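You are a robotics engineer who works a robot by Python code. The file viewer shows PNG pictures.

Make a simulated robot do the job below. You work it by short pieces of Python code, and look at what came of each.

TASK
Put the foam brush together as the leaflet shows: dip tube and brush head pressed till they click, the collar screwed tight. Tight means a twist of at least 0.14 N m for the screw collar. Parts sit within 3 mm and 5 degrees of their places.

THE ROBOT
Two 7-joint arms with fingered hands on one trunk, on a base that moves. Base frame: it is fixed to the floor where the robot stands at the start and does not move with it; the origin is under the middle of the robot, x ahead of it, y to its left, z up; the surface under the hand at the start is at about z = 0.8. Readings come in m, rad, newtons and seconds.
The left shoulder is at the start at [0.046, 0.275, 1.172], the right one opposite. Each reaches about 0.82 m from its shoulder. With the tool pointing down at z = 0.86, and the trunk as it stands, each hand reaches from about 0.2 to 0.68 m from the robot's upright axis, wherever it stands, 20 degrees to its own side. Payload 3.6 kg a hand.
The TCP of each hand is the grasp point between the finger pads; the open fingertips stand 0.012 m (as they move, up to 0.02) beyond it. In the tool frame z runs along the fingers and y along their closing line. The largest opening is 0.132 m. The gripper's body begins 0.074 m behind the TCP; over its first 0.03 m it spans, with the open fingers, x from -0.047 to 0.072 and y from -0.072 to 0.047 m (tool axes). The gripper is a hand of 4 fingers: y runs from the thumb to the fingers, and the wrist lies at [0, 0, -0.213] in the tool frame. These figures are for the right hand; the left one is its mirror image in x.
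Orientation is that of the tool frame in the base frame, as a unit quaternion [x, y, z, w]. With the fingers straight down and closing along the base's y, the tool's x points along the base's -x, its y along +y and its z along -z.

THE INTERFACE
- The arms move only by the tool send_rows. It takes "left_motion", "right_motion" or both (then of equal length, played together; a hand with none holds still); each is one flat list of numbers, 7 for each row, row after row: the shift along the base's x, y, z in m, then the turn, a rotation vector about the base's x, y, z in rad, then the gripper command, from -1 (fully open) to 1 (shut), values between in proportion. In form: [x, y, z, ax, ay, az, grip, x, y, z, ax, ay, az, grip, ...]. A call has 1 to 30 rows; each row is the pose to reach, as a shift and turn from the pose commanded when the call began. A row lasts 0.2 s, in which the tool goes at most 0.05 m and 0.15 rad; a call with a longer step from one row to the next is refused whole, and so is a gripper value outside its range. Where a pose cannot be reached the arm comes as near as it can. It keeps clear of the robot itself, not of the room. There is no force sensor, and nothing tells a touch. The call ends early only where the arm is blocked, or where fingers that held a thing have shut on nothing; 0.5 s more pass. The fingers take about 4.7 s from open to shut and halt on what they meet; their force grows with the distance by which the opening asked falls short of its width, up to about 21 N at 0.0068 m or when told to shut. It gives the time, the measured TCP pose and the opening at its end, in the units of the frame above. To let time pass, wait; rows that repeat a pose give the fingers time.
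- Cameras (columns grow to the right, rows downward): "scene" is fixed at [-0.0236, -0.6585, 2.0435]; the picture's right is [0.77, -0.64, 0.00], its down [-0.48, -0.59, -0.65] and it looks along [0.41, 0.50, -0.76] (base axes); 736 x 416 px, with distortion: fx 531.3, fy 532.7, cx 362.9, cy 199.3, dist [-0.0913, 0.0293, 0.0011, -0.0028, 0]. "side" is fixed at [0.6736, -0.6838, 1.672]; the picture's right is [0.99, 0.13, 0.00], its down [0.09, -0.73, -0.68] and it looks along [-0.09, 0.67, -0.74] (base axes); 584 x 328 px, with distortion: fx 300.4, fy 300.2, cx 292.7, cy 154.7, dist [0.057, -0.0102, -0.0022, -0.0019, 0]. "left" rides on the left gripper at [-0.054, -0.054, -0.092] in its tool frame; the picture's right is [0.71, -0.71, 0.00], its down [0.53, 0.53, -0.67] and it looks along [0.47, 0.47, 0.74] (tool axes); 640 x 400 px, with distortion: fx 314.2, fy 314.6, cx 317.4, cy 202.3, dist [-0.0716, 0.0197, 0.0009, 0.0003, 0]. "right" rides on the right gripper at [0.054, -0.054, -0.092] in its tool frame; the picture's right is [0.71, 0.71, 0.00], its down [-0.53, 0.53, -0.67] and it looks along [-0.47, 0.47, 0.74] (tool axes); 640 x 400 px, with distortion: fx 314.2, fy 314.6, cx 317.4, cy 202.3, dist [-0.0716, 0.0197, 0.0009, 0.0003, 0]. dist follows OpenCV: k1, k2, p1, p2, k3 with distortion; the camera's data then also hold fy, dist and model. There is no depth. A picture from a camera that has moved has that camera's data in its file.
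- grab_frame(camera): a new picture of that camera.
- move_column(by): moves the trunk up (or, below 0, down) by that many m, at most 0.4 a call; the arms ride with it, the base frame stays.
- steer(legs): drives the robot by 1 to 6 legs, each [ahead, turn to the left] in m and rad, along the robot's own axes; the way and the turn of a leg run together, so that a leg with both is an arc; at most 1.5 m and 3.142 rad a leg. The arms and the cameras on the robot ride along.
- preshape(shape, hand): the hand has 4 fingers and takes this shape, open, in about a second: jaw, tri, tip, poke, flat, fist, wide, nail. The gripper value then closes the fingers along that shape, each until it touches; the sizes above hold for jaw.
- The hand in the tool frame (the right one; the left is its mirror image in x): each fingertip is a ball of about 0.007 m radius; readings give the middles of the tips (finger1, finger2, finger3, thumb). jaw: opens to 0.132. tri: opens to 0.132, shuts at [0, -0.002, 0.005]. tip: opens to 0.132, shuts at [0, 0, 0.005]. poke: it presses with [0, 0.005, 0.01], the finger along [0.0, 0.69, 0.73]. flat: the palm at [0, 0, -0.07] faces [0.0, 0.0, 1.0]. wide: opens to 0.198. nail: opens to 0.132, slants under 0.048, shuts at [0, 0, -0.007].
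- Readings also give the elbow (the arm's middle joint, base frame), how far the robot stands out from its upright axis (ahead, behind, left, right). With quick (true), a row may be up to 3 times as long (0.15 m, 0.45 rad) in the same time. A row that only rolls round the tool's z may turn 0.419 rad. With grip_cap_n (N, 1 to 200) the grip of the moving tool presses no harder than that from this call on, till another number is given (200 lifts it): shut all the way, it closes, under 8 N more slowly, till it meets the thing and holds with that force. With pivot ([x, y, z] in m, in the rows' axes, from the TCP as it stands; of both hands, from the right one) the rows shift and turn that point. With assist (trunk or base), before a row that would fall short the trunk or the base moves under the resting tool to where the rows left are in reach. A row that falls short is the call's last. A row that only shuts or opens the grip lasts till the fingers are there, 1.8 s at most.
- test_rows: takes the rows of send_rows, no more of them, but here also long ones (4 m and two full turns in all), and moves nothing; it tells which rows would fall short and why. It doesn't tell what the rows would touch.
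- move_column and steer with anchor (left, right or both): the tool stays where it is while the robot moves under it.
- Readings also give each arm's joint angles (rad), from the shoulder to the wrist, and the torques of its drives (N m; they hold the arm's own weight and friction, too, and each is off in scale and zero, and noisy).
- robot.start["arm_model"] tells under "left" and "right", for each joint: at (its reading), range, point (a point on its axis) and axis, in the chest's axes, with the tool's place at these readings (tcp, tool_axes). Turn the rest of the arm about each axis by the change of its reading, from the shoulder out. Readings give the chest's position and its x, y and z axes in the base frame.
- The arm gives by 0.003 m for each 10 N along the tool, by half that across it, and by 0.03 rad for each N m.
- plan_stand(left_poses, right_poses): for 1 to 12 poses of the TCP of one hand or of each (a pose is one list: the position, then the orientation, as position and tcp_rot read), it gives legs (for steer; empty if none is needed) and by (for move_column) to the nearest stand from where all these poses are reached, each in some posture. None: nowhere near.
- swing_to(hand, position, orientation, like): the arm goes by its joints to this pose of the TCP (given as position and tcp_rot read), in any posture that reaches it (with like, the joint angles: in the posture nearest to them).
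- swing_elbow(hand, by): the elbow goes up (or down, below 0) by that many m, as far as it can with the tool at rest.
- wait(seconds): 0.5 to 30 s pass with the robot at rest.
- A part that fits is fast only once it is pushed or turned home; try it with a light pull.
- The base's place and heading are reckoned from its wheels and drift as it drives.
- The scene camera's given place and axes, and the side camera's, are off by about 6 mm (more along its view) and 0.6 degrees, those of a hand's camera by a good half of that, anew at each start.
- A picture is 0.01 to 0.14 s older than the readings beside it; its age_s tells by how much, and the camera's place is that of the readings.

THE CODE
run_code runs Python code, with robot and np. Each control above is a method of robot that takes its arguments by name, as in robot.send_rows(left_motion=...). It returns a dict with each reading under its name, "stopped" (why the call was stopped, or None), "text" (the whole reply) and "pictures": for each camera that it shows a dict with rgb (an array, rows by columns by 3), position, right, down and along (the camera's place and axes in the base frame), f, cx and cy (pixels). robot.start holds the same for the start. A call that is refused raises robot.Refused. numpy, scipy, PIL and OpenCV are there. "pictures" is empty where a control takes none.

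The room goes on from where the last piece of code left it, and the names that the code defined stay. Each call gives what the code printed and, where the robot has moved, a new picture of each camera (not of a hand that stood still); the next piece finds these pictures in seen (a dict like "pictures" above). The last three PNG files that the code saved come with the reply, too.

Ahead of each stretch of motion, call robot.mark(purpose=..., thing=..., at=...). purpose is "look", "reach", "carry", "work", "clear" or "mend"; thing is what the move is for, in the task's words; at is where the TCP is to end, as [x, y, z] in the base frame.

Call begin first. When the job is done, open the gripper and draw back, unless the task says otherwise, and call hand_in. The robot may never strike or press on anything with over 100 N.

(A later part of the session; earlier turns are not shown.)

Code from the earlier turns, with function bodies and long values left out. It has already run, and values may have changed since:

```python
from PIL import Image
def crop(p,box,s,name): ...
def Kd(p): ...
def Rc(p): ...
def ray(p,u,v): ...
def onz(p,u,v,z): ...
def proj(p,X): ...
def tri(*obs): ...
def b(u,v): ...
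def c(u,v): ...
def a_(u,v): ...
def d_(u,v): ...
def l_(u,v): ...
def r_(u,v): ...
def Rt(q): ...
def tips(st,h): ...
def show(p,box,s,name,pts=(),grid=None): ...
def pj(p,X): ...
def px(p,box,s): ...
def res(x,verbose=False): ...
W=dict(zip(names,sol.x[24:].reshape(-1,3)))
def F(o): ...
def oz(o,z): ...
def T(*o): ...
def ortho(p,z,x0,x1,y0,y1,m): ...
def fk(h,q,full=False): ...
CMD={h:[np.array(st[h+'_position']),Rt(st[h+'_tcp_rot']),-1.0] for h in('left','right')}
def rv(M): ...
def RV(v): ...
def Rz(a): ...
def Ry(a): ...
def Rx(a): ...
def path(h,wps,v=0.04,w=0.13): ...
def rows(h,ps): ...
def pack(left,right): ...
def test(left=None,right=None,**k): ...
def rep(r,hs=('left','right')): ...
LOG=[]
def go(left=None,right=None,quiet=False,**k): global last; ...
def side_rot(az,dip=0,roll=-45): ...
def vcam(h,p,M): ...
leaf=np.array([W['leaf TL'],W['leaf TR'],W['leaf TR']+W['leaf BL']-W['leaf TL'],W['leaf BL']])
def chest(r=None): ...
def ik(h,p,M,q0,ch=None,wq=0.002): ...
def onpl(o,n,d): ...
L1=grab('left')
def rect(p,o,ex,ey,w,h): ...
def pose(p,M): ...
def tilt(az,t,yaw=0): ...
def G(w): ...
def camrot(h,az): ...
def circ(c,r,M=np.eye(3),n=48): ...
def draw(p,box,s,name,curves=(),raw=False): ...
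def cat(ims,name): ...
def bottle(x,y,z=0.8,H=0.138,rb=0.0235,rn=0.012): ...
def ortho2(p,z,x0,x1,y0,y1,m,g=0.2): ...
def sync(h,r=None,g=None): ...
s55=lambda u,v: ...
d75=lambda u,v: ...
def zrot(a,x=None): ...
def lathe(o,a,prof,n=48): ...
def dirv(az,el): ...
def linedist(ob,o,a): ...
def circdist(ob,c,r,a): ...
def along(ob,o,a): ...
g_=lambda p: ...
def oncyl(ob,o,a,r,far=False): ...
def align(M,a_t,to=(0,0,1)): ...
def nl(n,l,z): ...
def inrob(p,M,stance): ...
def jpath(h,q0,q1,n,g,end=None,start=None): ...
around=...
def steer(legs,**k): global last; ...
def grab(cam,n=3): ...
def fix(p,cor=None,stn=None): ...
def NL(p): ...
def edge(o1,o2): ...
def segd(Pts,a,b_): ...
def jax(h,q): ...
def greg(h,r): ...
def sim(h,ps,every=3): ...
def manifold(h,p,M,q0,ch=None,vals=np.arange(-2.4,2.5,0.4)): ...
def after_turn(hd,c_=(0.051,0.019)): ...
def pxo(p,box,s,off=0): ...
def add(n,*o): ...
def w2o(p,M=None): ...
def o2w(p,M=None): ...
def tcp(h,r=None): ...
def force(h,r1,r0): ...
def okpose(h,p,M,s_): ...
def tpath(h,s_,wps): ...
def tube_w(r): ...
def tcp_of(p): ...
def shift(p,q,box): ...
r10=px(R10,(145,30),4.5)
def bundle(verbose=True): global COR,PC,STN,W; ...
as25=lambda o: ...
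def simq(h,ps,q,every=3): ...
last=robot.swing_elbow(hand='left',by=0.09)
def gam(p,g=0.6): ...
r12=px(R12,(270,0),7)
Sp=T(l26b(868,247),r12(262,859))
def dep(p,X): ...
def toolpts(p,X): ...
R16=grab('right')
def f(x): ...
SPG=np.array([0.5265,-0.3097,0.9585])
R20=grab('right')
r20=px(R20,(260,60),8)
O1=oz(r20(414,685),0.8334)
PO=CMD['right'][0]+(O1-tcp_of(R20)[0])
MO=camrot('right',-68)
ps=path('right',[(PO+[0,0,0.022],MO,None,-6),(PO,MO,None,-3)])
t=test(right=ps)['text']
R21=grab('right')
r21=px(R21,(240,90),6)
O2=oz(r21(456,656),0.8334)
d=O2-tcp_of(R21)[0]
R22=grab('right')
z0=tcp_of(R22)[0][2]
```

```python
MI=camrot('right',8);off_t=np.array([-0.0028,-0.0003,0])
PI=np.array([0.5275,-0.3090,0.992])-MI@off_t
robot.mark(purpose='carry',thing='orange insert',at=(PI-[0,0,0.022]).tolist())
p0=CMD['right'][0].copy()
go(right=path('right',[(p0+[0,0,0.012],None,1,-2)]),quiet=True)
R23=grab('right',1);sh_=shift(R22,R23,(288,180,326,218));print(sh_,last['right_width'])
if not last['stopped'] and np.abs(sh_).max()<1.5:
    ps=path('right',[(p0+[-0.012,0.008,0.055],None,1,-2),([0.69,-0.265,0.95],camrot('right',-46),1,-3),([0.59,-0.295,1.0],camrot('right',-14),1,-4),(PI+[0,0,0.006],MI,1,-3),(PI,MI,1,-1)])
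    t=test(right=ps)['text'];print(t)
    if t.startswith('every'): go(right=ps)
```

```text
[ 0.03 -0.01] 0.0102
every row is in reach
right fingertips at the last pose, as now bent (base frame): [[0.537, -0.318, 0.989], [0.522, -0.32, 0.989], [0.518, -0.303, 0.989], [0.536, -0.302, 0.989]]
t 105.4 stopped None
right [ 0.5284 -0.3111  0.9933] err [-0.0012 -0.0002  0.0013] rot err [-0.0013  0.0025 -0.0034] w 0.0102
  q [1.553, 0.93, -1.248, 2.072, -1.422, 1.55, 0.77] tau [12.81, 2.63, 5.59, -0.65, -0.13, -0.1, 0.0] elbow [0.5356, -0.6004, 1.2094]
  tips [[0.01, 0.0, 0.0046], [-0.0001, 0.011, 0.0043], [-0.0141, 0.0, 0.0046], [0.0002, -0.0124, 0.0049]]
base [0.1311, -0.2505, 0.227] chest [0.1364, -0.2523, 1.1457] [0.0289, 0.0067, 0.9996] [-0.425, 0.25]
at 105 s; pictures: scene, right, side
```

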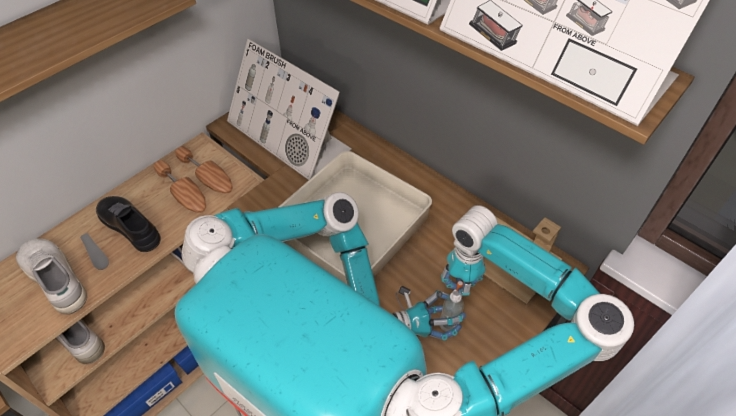

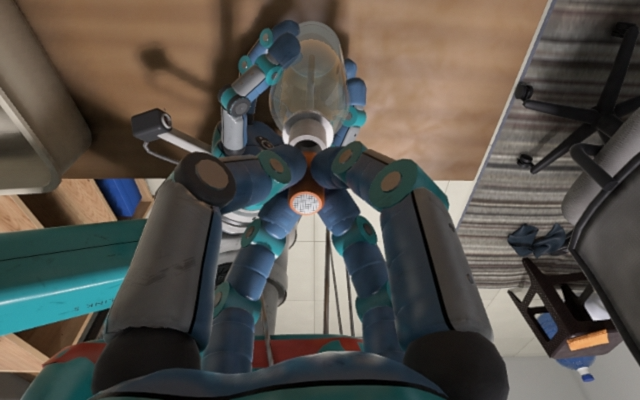

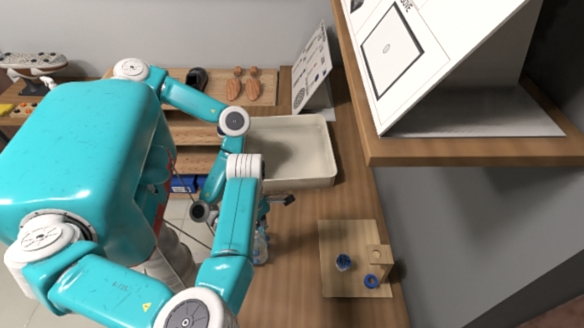

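```python
R24=grab('right');L36=grab('left');S10=grab('scene');D11=grab('side');print(tcp_of(R24)[0],tcp('right')[0],CMD['right'][0])
SP=lathe([SPG[0],SPG[1],0],[0,0,1],[(0.9585,.0097),(0.9585,.0071),(0.9402,.0133),(0.906,0.0249)])
cat([draw(R24,(240,50,390,240),5.5,None,SP),draw(gam(L36,.7),(560,140,640,300),6,None,SP)],'a.png')
cat([show(S10,around(S10,SPG,30,35),10,None),show(D11,around(D11,SPG,30,35),10,None)],'b.png')
```

```text
[ 0.5287 -0.3122  0.9925] [ 0.5284 -0.3111  0.9933] [ 0.5296 -0.3109  0.992 ]
at 105 s; pictures: a.png, b.png
```

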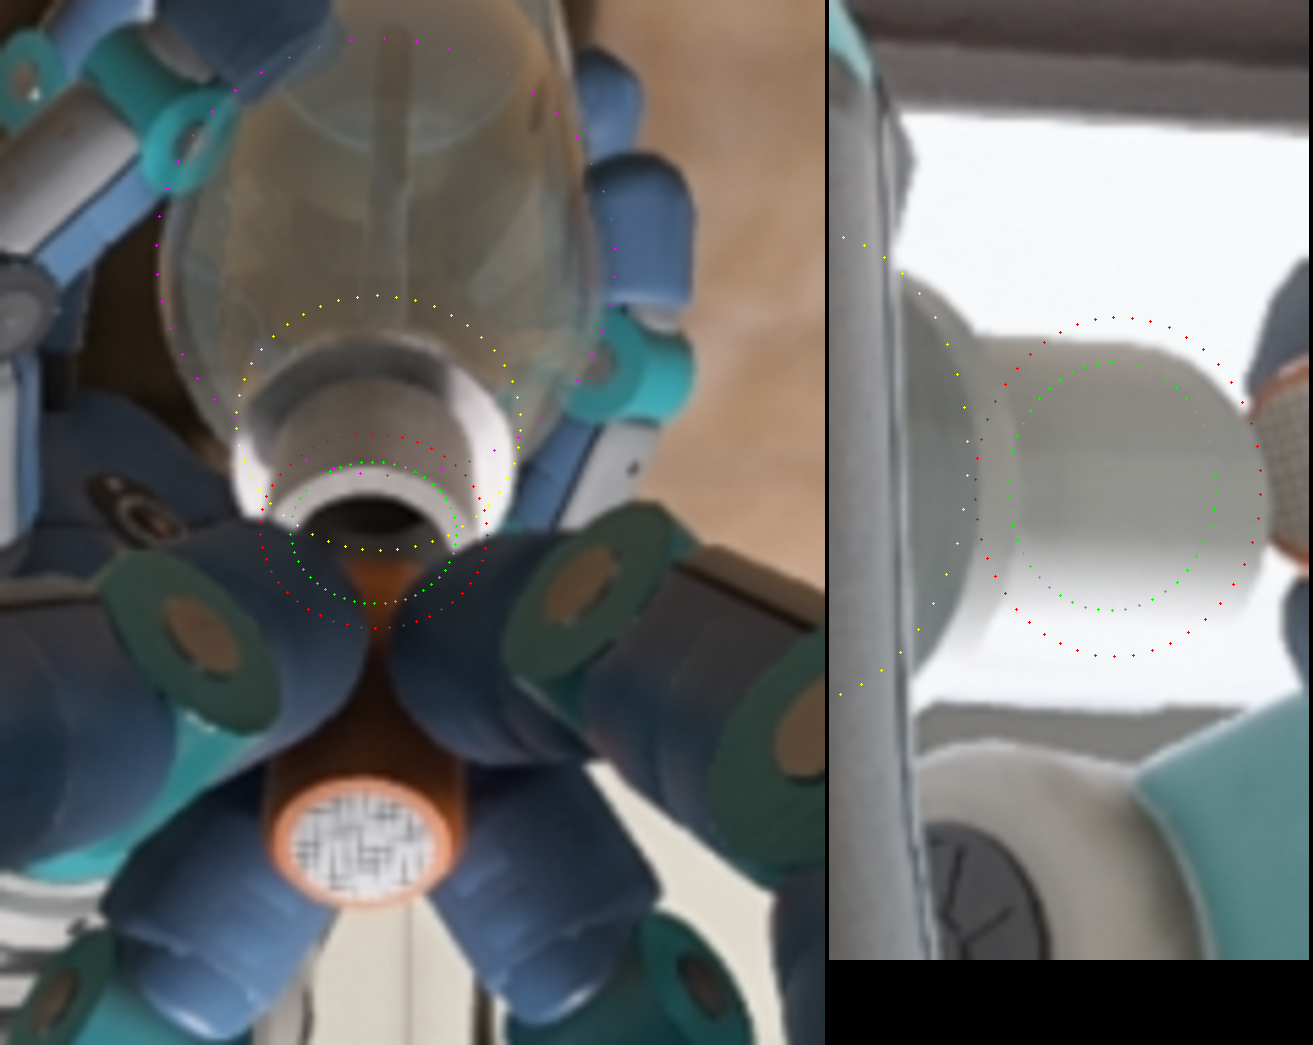

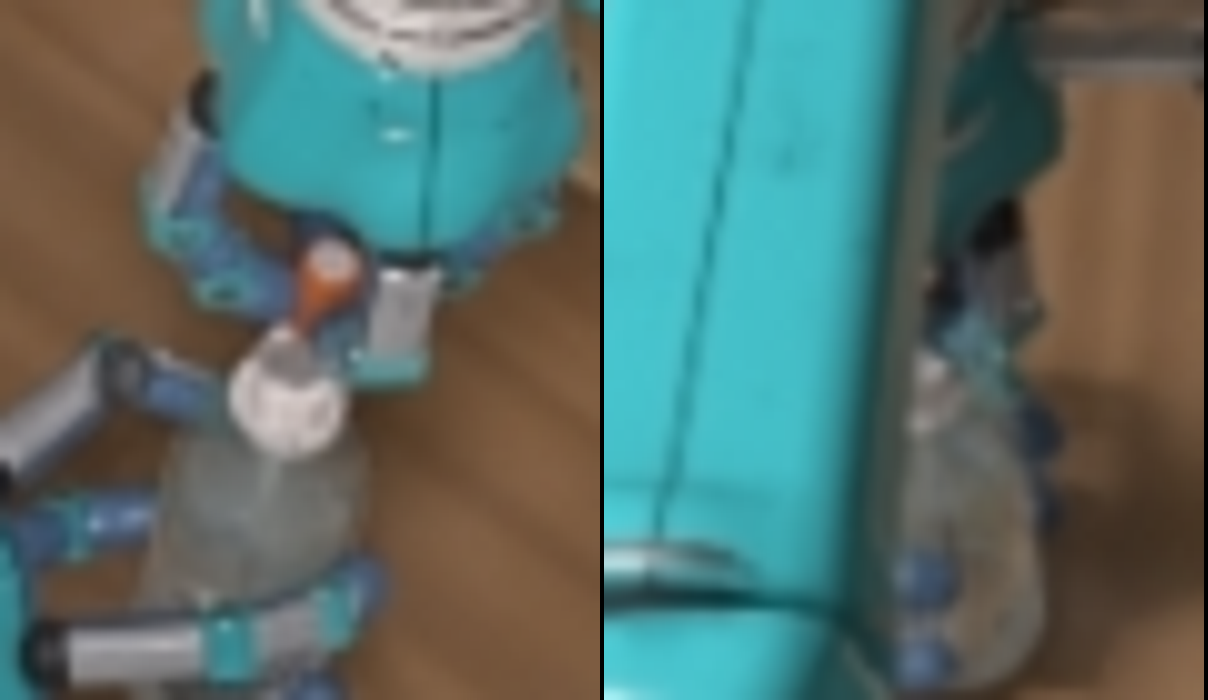

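```python
go(right=path('right',[(CMD['right'][0]+[-0.003,0.0002,-0.007],None,1,-3)]));r0=last
```

```text
t 106.6 stopped None
right [ 0.5257 -0.3104  0.9872] err [-0.0009  0.0003  0.0022] rot err [-0.0013  0.0025 -0.0034] w 0.0102
  q [1.545, 0.925, -1.255, 2.082, -1.438, 1.541, 0.784] tau [12.6, 2.57, 5.66, -0.49, -0.09, -0.02, -0.1] elbow [0.5305, -0.5994, 1.2083]
  tips [[0.01, 0.0, 0.0046], [-0.0001, 0.011, 0.0043], [-0.0141, 0.0, 0.0046], [0.0002, -0.0124, 0.0049]]
base [0.1311, -0.2505, 0.227] chest [0.1365, -0.2523, 1.1457] [0.029, 0.0067, 0.9996] [-0.425, 0.25]
at 107 s; pictures: scene, right, side
```

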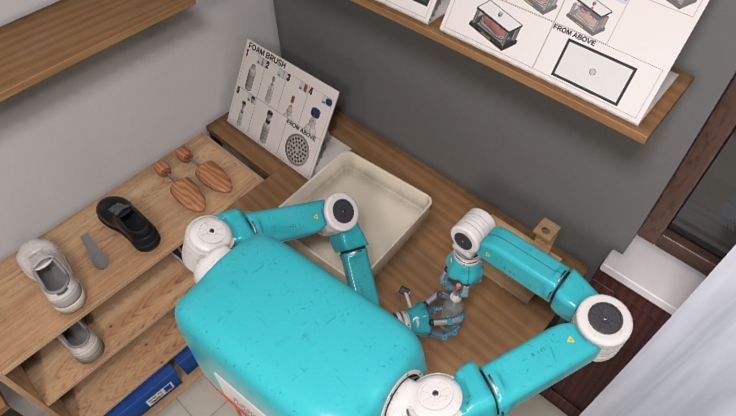

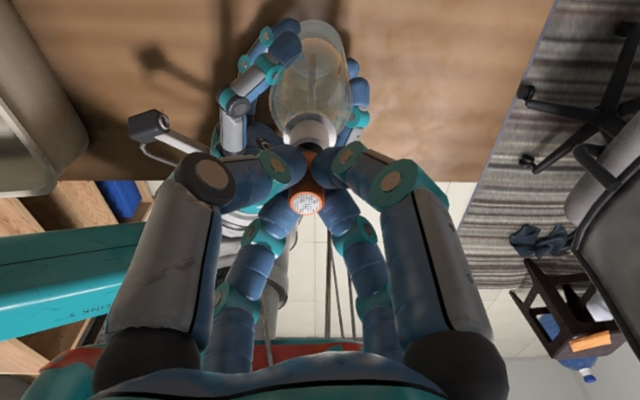

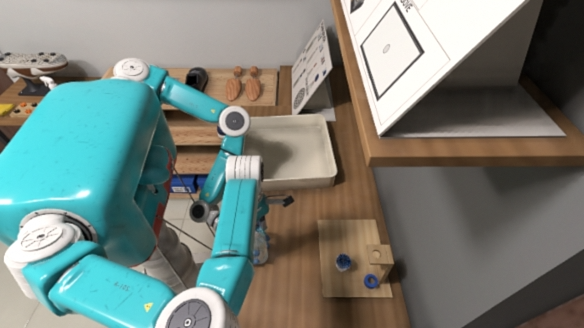

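```python
R25=grab('right');L37=grab('left');print(tcp_of(R25)[0],tcp('right')[0],CMD['right'][0])
cat([show(gam(R25,.8),(270,100,350,230),8,None),show(gam(L37,.9),(580,180,640,270),11,None)],'a.png')
```

```text
[ 0.5264 -0.3114  0.9865] [ 0.5257 -0.3104  0.9872] [ 0.5266 -0.3107  0.985 ]
at 107 s; pictures: a.png
```

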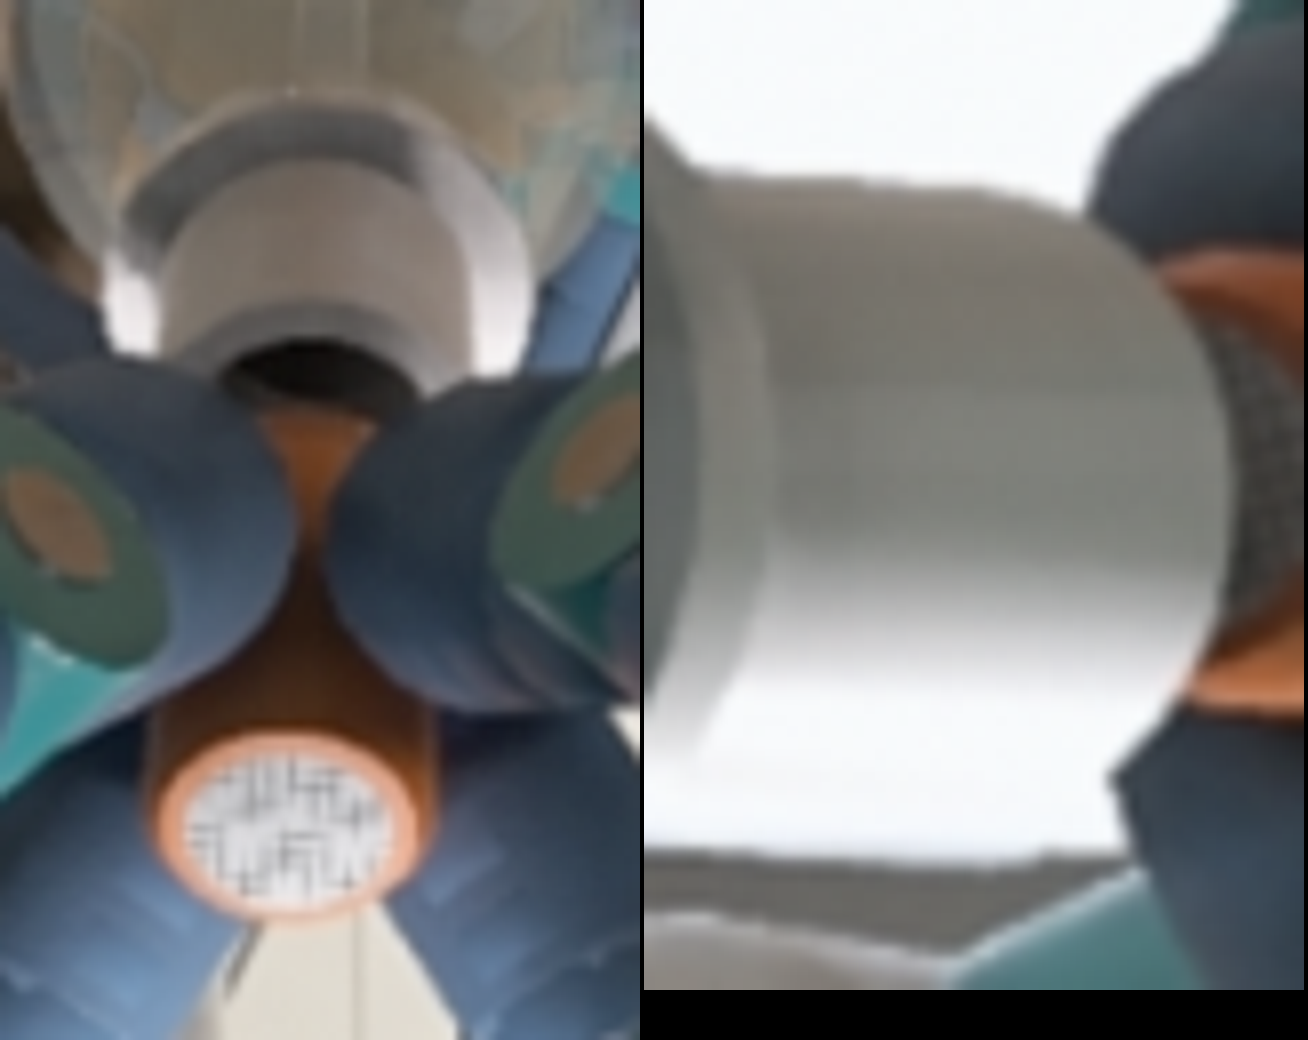

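```python
p1=CMD['right'][0]+[-0.0005,-0.0004,0]
go(right=path('right',[(p1-[0,0,0.002],None,1,-1),(p1-[0,0,0.0135],None,1,-4)]));force('right',last,r0)
R26=grab('right');L38=grab('left');print(tcp_of(R26)[0])
cat([show(gam(R26,.8),(270,100,350,230),8,None),show(gam(L38,.9),(580,180,640,270),11,None)],'a.png')
```

```text
t 108.1 stopped None
right [ 0.5264 -0.3117  0.9731] err [ 0.0003 -0.0006  0.0016] rot err [-0.0013  0.0025 -0.0034] w 0.0102
  q [1.52, 0.92, -1.271, 2.087, -1.47, 1.525, 0.785] tau [12.83, 3.02, 5.8, -0.38, -0.23, 0.03, -0.04] elbow [0.538, -0.6031, 1.1989]
  tips [[0.01, 0.0, 0.0046], [-0.0001, 0.011, 0.0043], [-0.0141, 0.0, 0.0046], [0.0002, -0.0124, 0.0049]]
base [0.1311, -0.2505, 0.227] chest [0.1364, -0.2523, 1.1457] [0.0289, 0.0067, 0.9996] [-0.425, 0.25]
dtau [ 0.22  0.42  0.13 -0.07 -0.14  0.05  0.06] force on tool [-0.6  0.3 -0.6] Fz only -0.7
[ 0.5264 -0.312   0.9732]
at 108 s; pictures: scene, right, side, a.png
```

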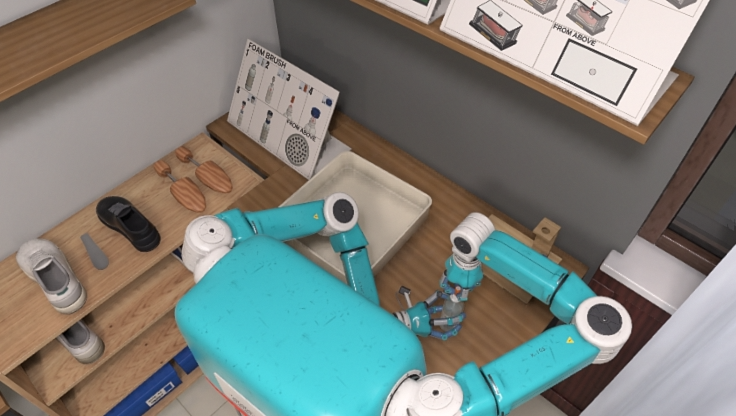

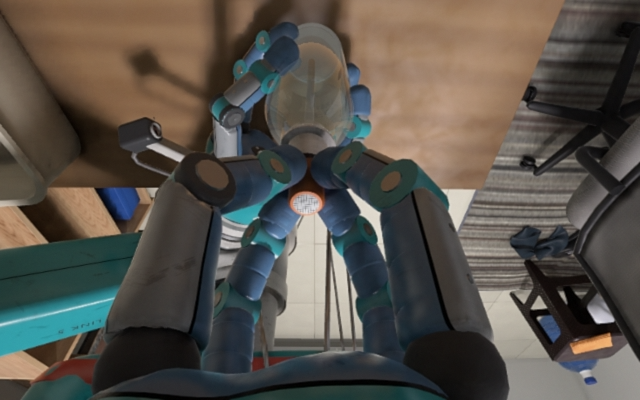

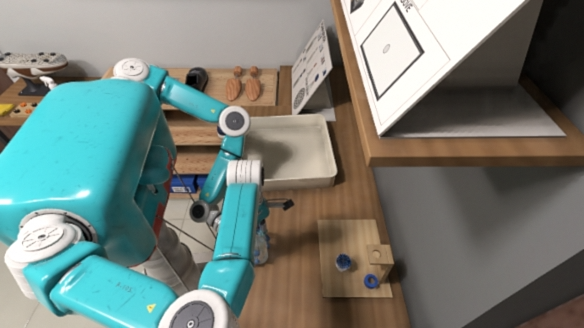

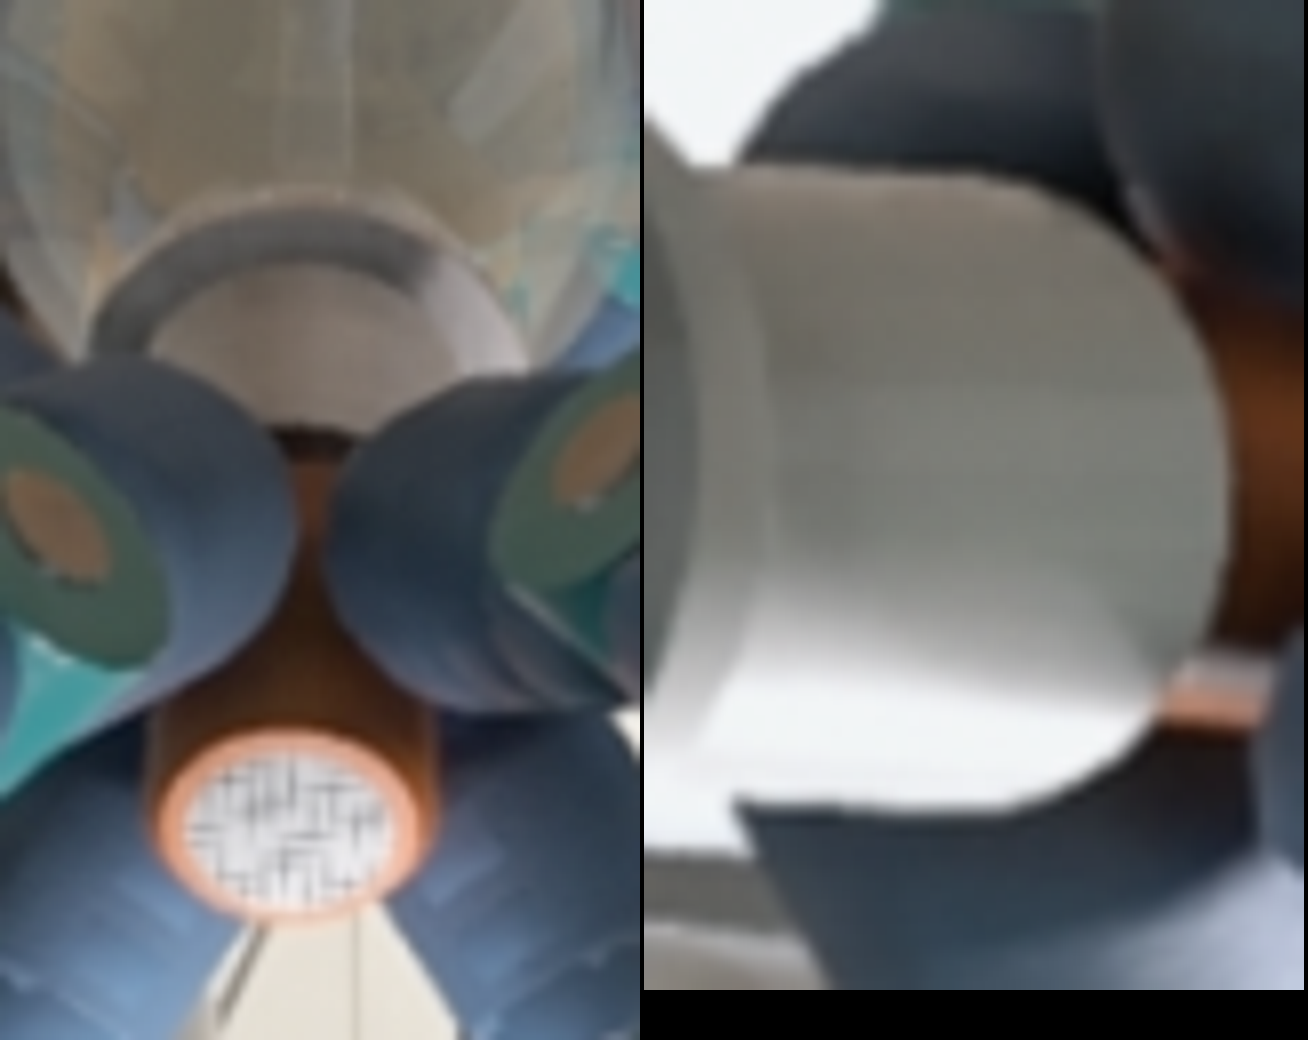

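```python
robot.mark(purpose='clear',thing='orange insert',at=(CMD['right'][0]+[0,0,0.02]).tolist())
go(right=path('right',[(None,None,G(0.034),-1),(CMD['right'][0]+[0,0,0.02],None,G(0.04),-2)]))
```

```text
t 110.0 stopped None
right [ 0.5252 -0.3123  0.994 ] err [-0.0009 -0.0012  0.0025] rot err [0.0006 0.0019 0.0029] w 0.0392
  q [1.552, 0.93, -1.243, 2.084, -1.424, 1.552, 0.775] tau [12.8, 2.98, 5.71, -0.25, -0.09, -0.05, -0.05] elbow [0.533, -0.6007, 1.2101]
  tips [[0.0254, -0.0004, 0.0051], [-0.0002, 0.027, 0.0044], [-0.0268, -0.0002, 0.0047], [0.0, -0.0275, 0.0049]]
base [0.1311, -0.2505, 0.227] chest [0.1365, -0.2523, 1.1457] [0.029, 0.0067, 0.9996] [-0.425, 0.25]
at 110 s; pictures: scene, right, side
```

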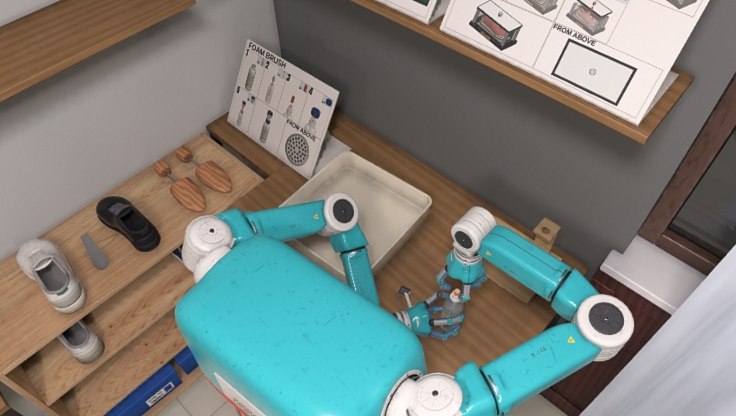

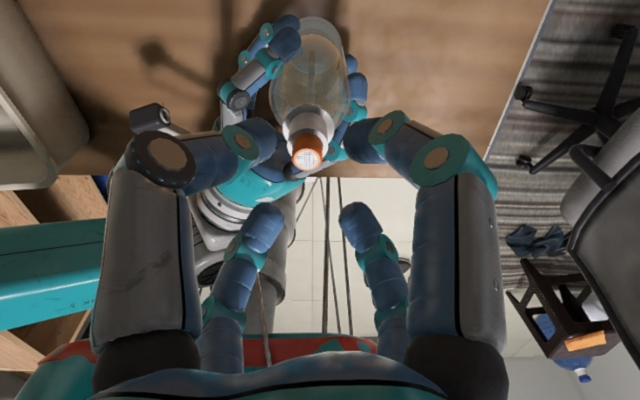

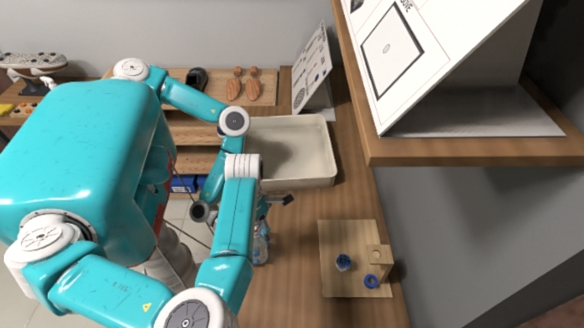

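```python
R27=grab('right');L39=grab('left');print(tcp_of(R27)[0])
cat([show(gam(R27,.8),(265,95,355,195),9,None),show(gam(L39,.9),(580,180,640,270),10,None)],'a.png')
im=rect(L1,leaf[0]+(leaf[3]-leaf[0])*.55,(leaf[1]-leaf[0])*.6,(leaf[3]-leaf[0])*.45,1400,760);Image.fromarray(im).save('b.png')
```

```text
[ 0.5249 -0.3126  0.9918]
at 110 s; pictures: a.png, b.png
```

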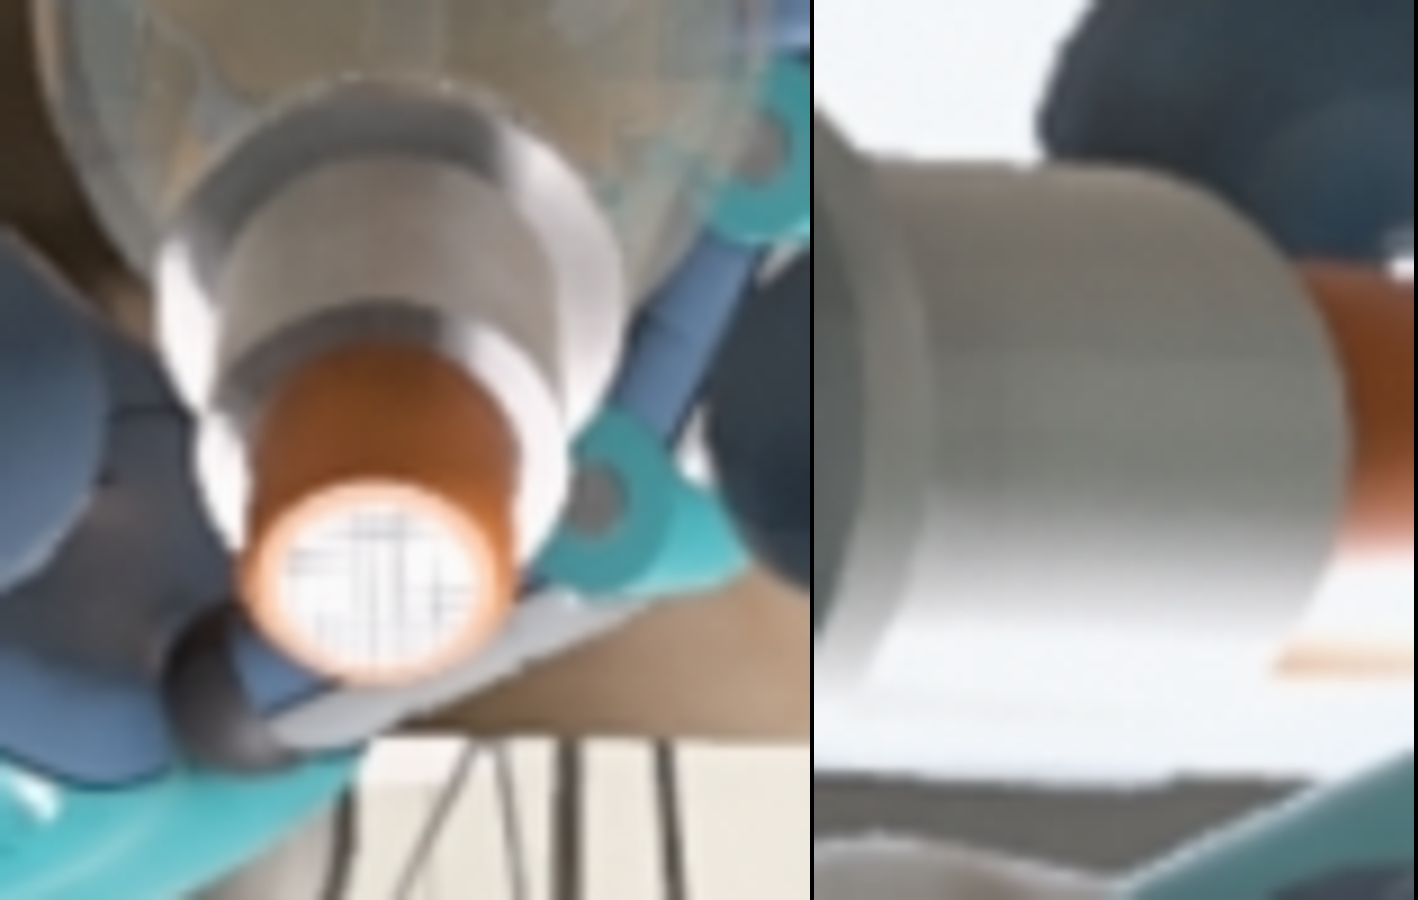

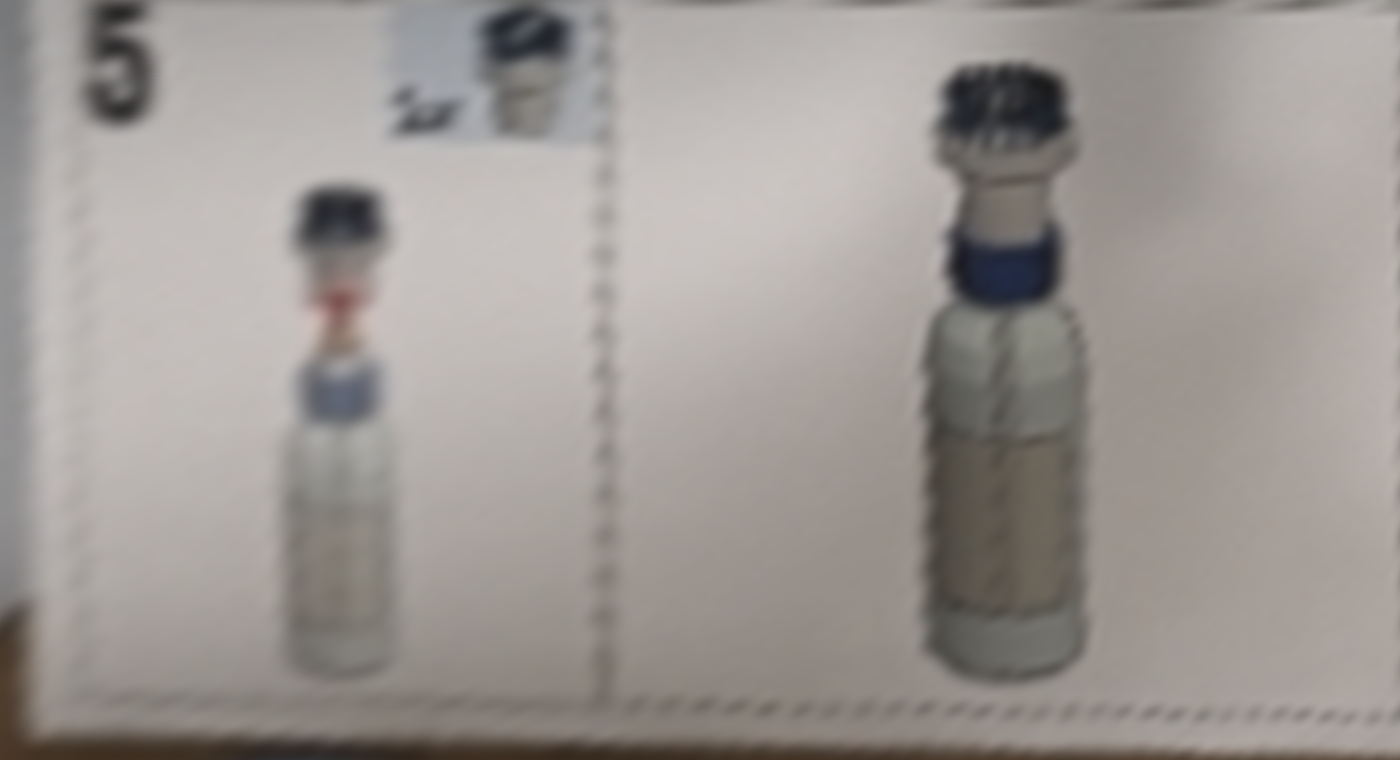

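```python
r27=px(R27,(265,95),9);print('socket depth',along(r12(266,770),Sp[0],np.array([0,0,1.])),'insert top',along(r27(379,585),oz(r27(383,450),0.9585),np.array([0,0,1.])),oz(r27(383,450),0.9585))
def pokerot(lam,t,roll=0): return tilt(lam+180,t,lam-90+roll)
CO=np.array([0.8477,-0.3462,0.8228]);MK=pokerot(-123,40)
PK=CO-MK@[0,0,0.005]
wp=[([0.62,-0.36,0.99],pokerot(-123,16,-3),G(0.07)),(nl(0.725,-0.485,0.895),MK,G(0.08))]
ps=path('right',wp+[(PK+[0,0,0.02],MK,None),(PK,MK,None),(nl(0.715,-0.483,PK[2]),MK,None)]);t=test(right=ps)['text'];print(t);sim('right',ps)
if t.startswith('every'):
    robot.mark(purpose='reach',thing='screw collar',at=PK.tolist())
    go(right=path('right',wp),quiet=True)
    last=robot.preshape(shape='poke',hand='right');LOG.append(last);CMD['right'][2]=-1;rep(last,['right'])
```

```text
socket depth (np.float64(-0.0224), np.float64(0.0008)) insert top (np.float64(0.0122), np.float64(0.0001)) [ 0.5243 -0.3097  0.9585]
every row is in reach
right fingertips at the last pose, as now bent (base frame): [[0.798, -0.392, 0.825], [0.765, -0.395, 0.808], [0.753, -0.363, 0.825], [0.787, -0.361, 0.842]]
[ 1.5   1.03 -1.23  2.08 -1.49  1.48  0.67] 0.0 elbow [ 0.524 -0.632  1.204] wrist [ 0.546 -0.344  1.203]
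[ 1.32  1.2  -1.18  1.95 -1.62  1.18  0.32] 0.0 elbow [ 0.494 -0.692  1.18 ] wrist [ 0.611 -0.427  1.17 ]
[ 1.12  1.13 -1.15  1.62 -1.62  0.82 -0.06] 0.0 elbow [ 0.493 -0.692  1.129] wrist [ 0.685 -0.479  1.088]
[ 1.08  0.88 -1.1   1.16 -1.48  0.75 -0.44] 0.0 elbow [ 0.516 -0.634  1.08 ] wrist [ 0.751 -0.474  1.026]
[ 1.01  0.88 -1.11  1.19 -1.51  0.68 -0.44] 0.0 elbow [ 0.507 -0.641  1.062] wrist [ 0.736 -0.479  0.99 ]
[ 0.95  1.   -1.13  1.41 -1.6   0.63 -0.29] 0.0 elbow [ 0.49  -0.677  1.069] wrist [ 0.7   -0.495  0.99 ]
t 113.7 stopped None
right [ 0.7826 -0.3812  0.8972] err [-0.0022 -0.0005  0.0022] rot err [-0.0012  0.0021 -0.0039] w 0.0
  q [1.052, 1.077, -1.101, 1.475, -1.543, 0.742, -0.255] tau [13.95, 6.13, 6.44, 1.03, 0.01, -0.45, -0.06] elbow [0.4929, -0.6851, 1.1065]
  tips [[0.017, 0.0002, -0.0238], [-0.0001, 0.0182, -0.0252], [-0.0174, -0.0003, -0.0261], [-0.0001, 0.0005, 0.0056]]
base [0.1311, -0.2505, 0.227] chest [0.1362, -0.2525, 1.1477] [0.0286, 0.0066, 0.9996] [-0.425, 0.25]
at 114 s; pictures: scene, right, side
```

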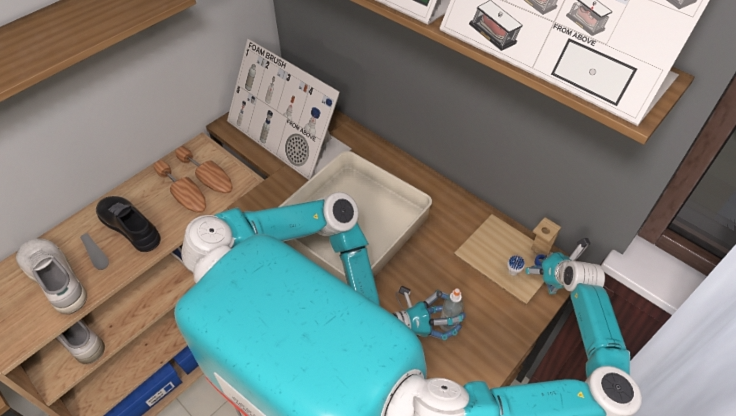

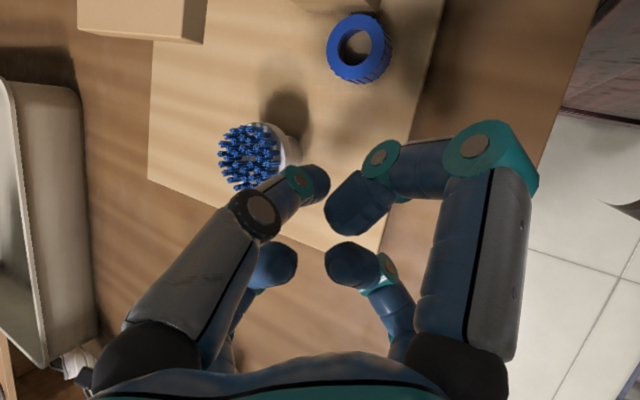

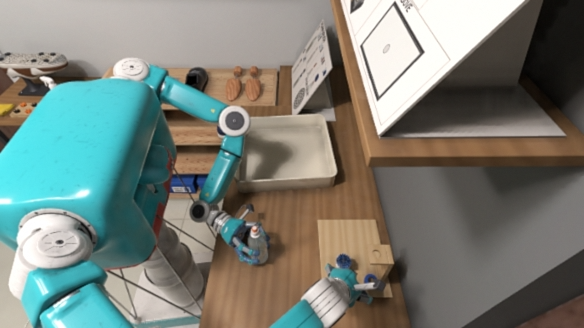

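```python
R28=grab('right');S11=grab('scene');D12=grab('side');L40=grab('left');print(tcp_of(R28)[0],tcp('right')[0],CMD['right'][0])
draw(R28,(0,0,640,400),2.4,'a.png',[[W[n] for n in W],toolpts(R28,last['right_fingertips']),circ(CO,0.0168),circ(CO,0.0102)])
X=CMD['right'][0];cat([show(S11,around(S11,X,50,50),7,None),show(D12,around(D12,X,50,50),7,None)],'b.png')
```

```text
[ 0.7857 -0.3813  0.8968] [ 0.7826 -0.3812  0.8972] [ 0.7848 -0.3807  0.895 ]
at 114 s; pictures: a.png, b.png
```

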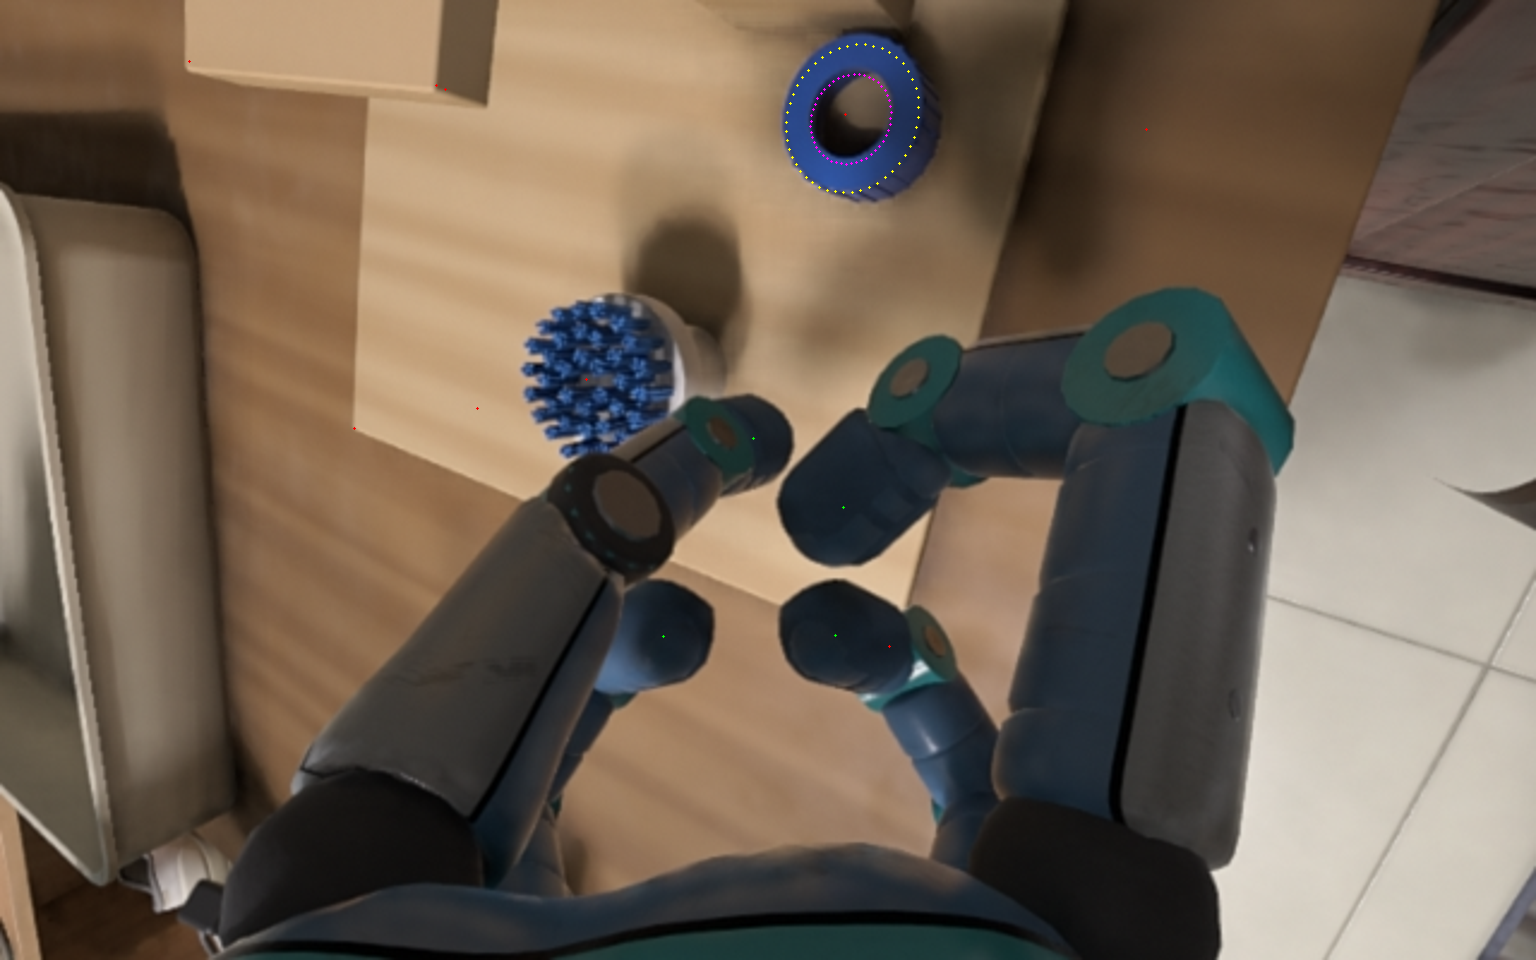

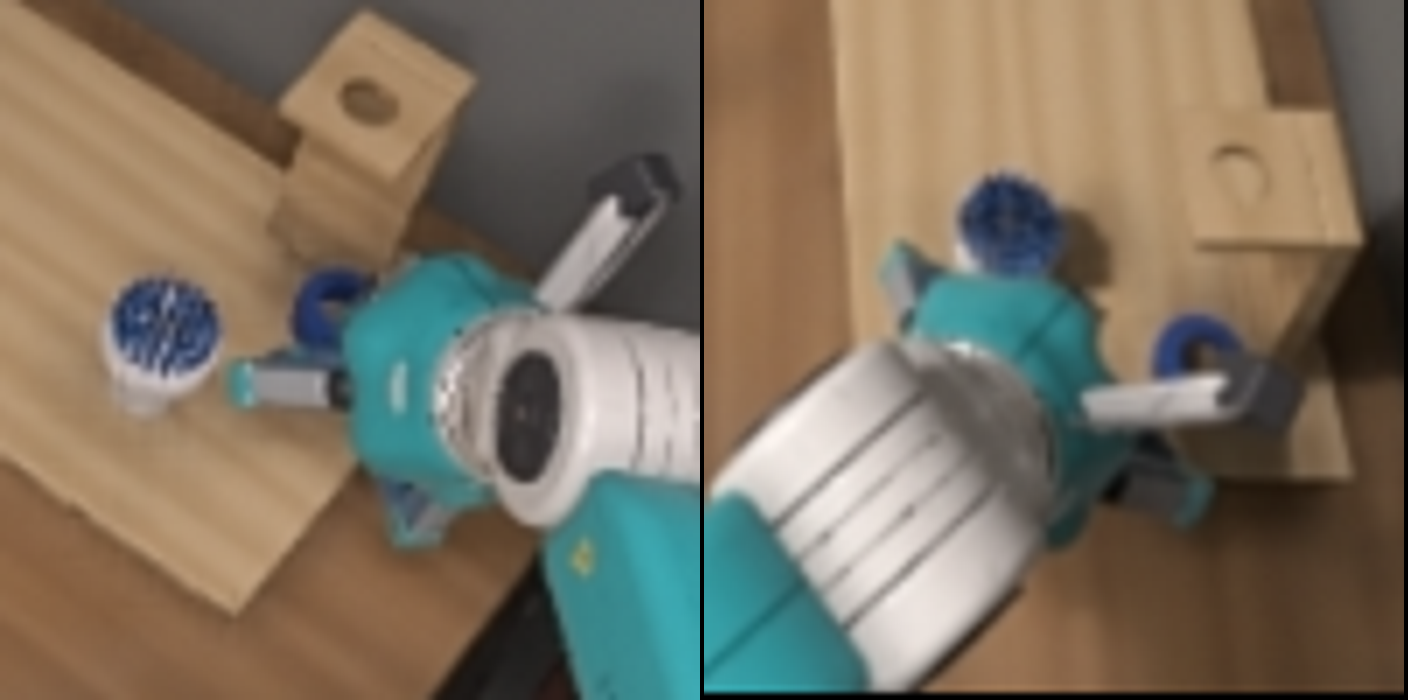

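```python
import inspect
R29=grab('right');S12=grab('scene');D13=grab('side')
show(R29,(0,0,640,400),2,'a.png')
print(around(D13,CO,60) if 0 else '')
u=proj(D13,np.array([CO]))[0];print(u)
show(D13,(int(u[0])-80,int(u[1])-60,int(u[0])+50,int(u[1])+50),8,'b.png')
u=proj(S12,np.array([CO]))[0];print(u)
show(S12,(int(u[0])-80,int(u[1])-60,int(u[0])+50,int(u[1])+70),8,'c.png')
```

```text
[370.9701 279.8524]
[534.8946 267.1353]
at 114 s; pictures: a.png, b.png, c.png
```

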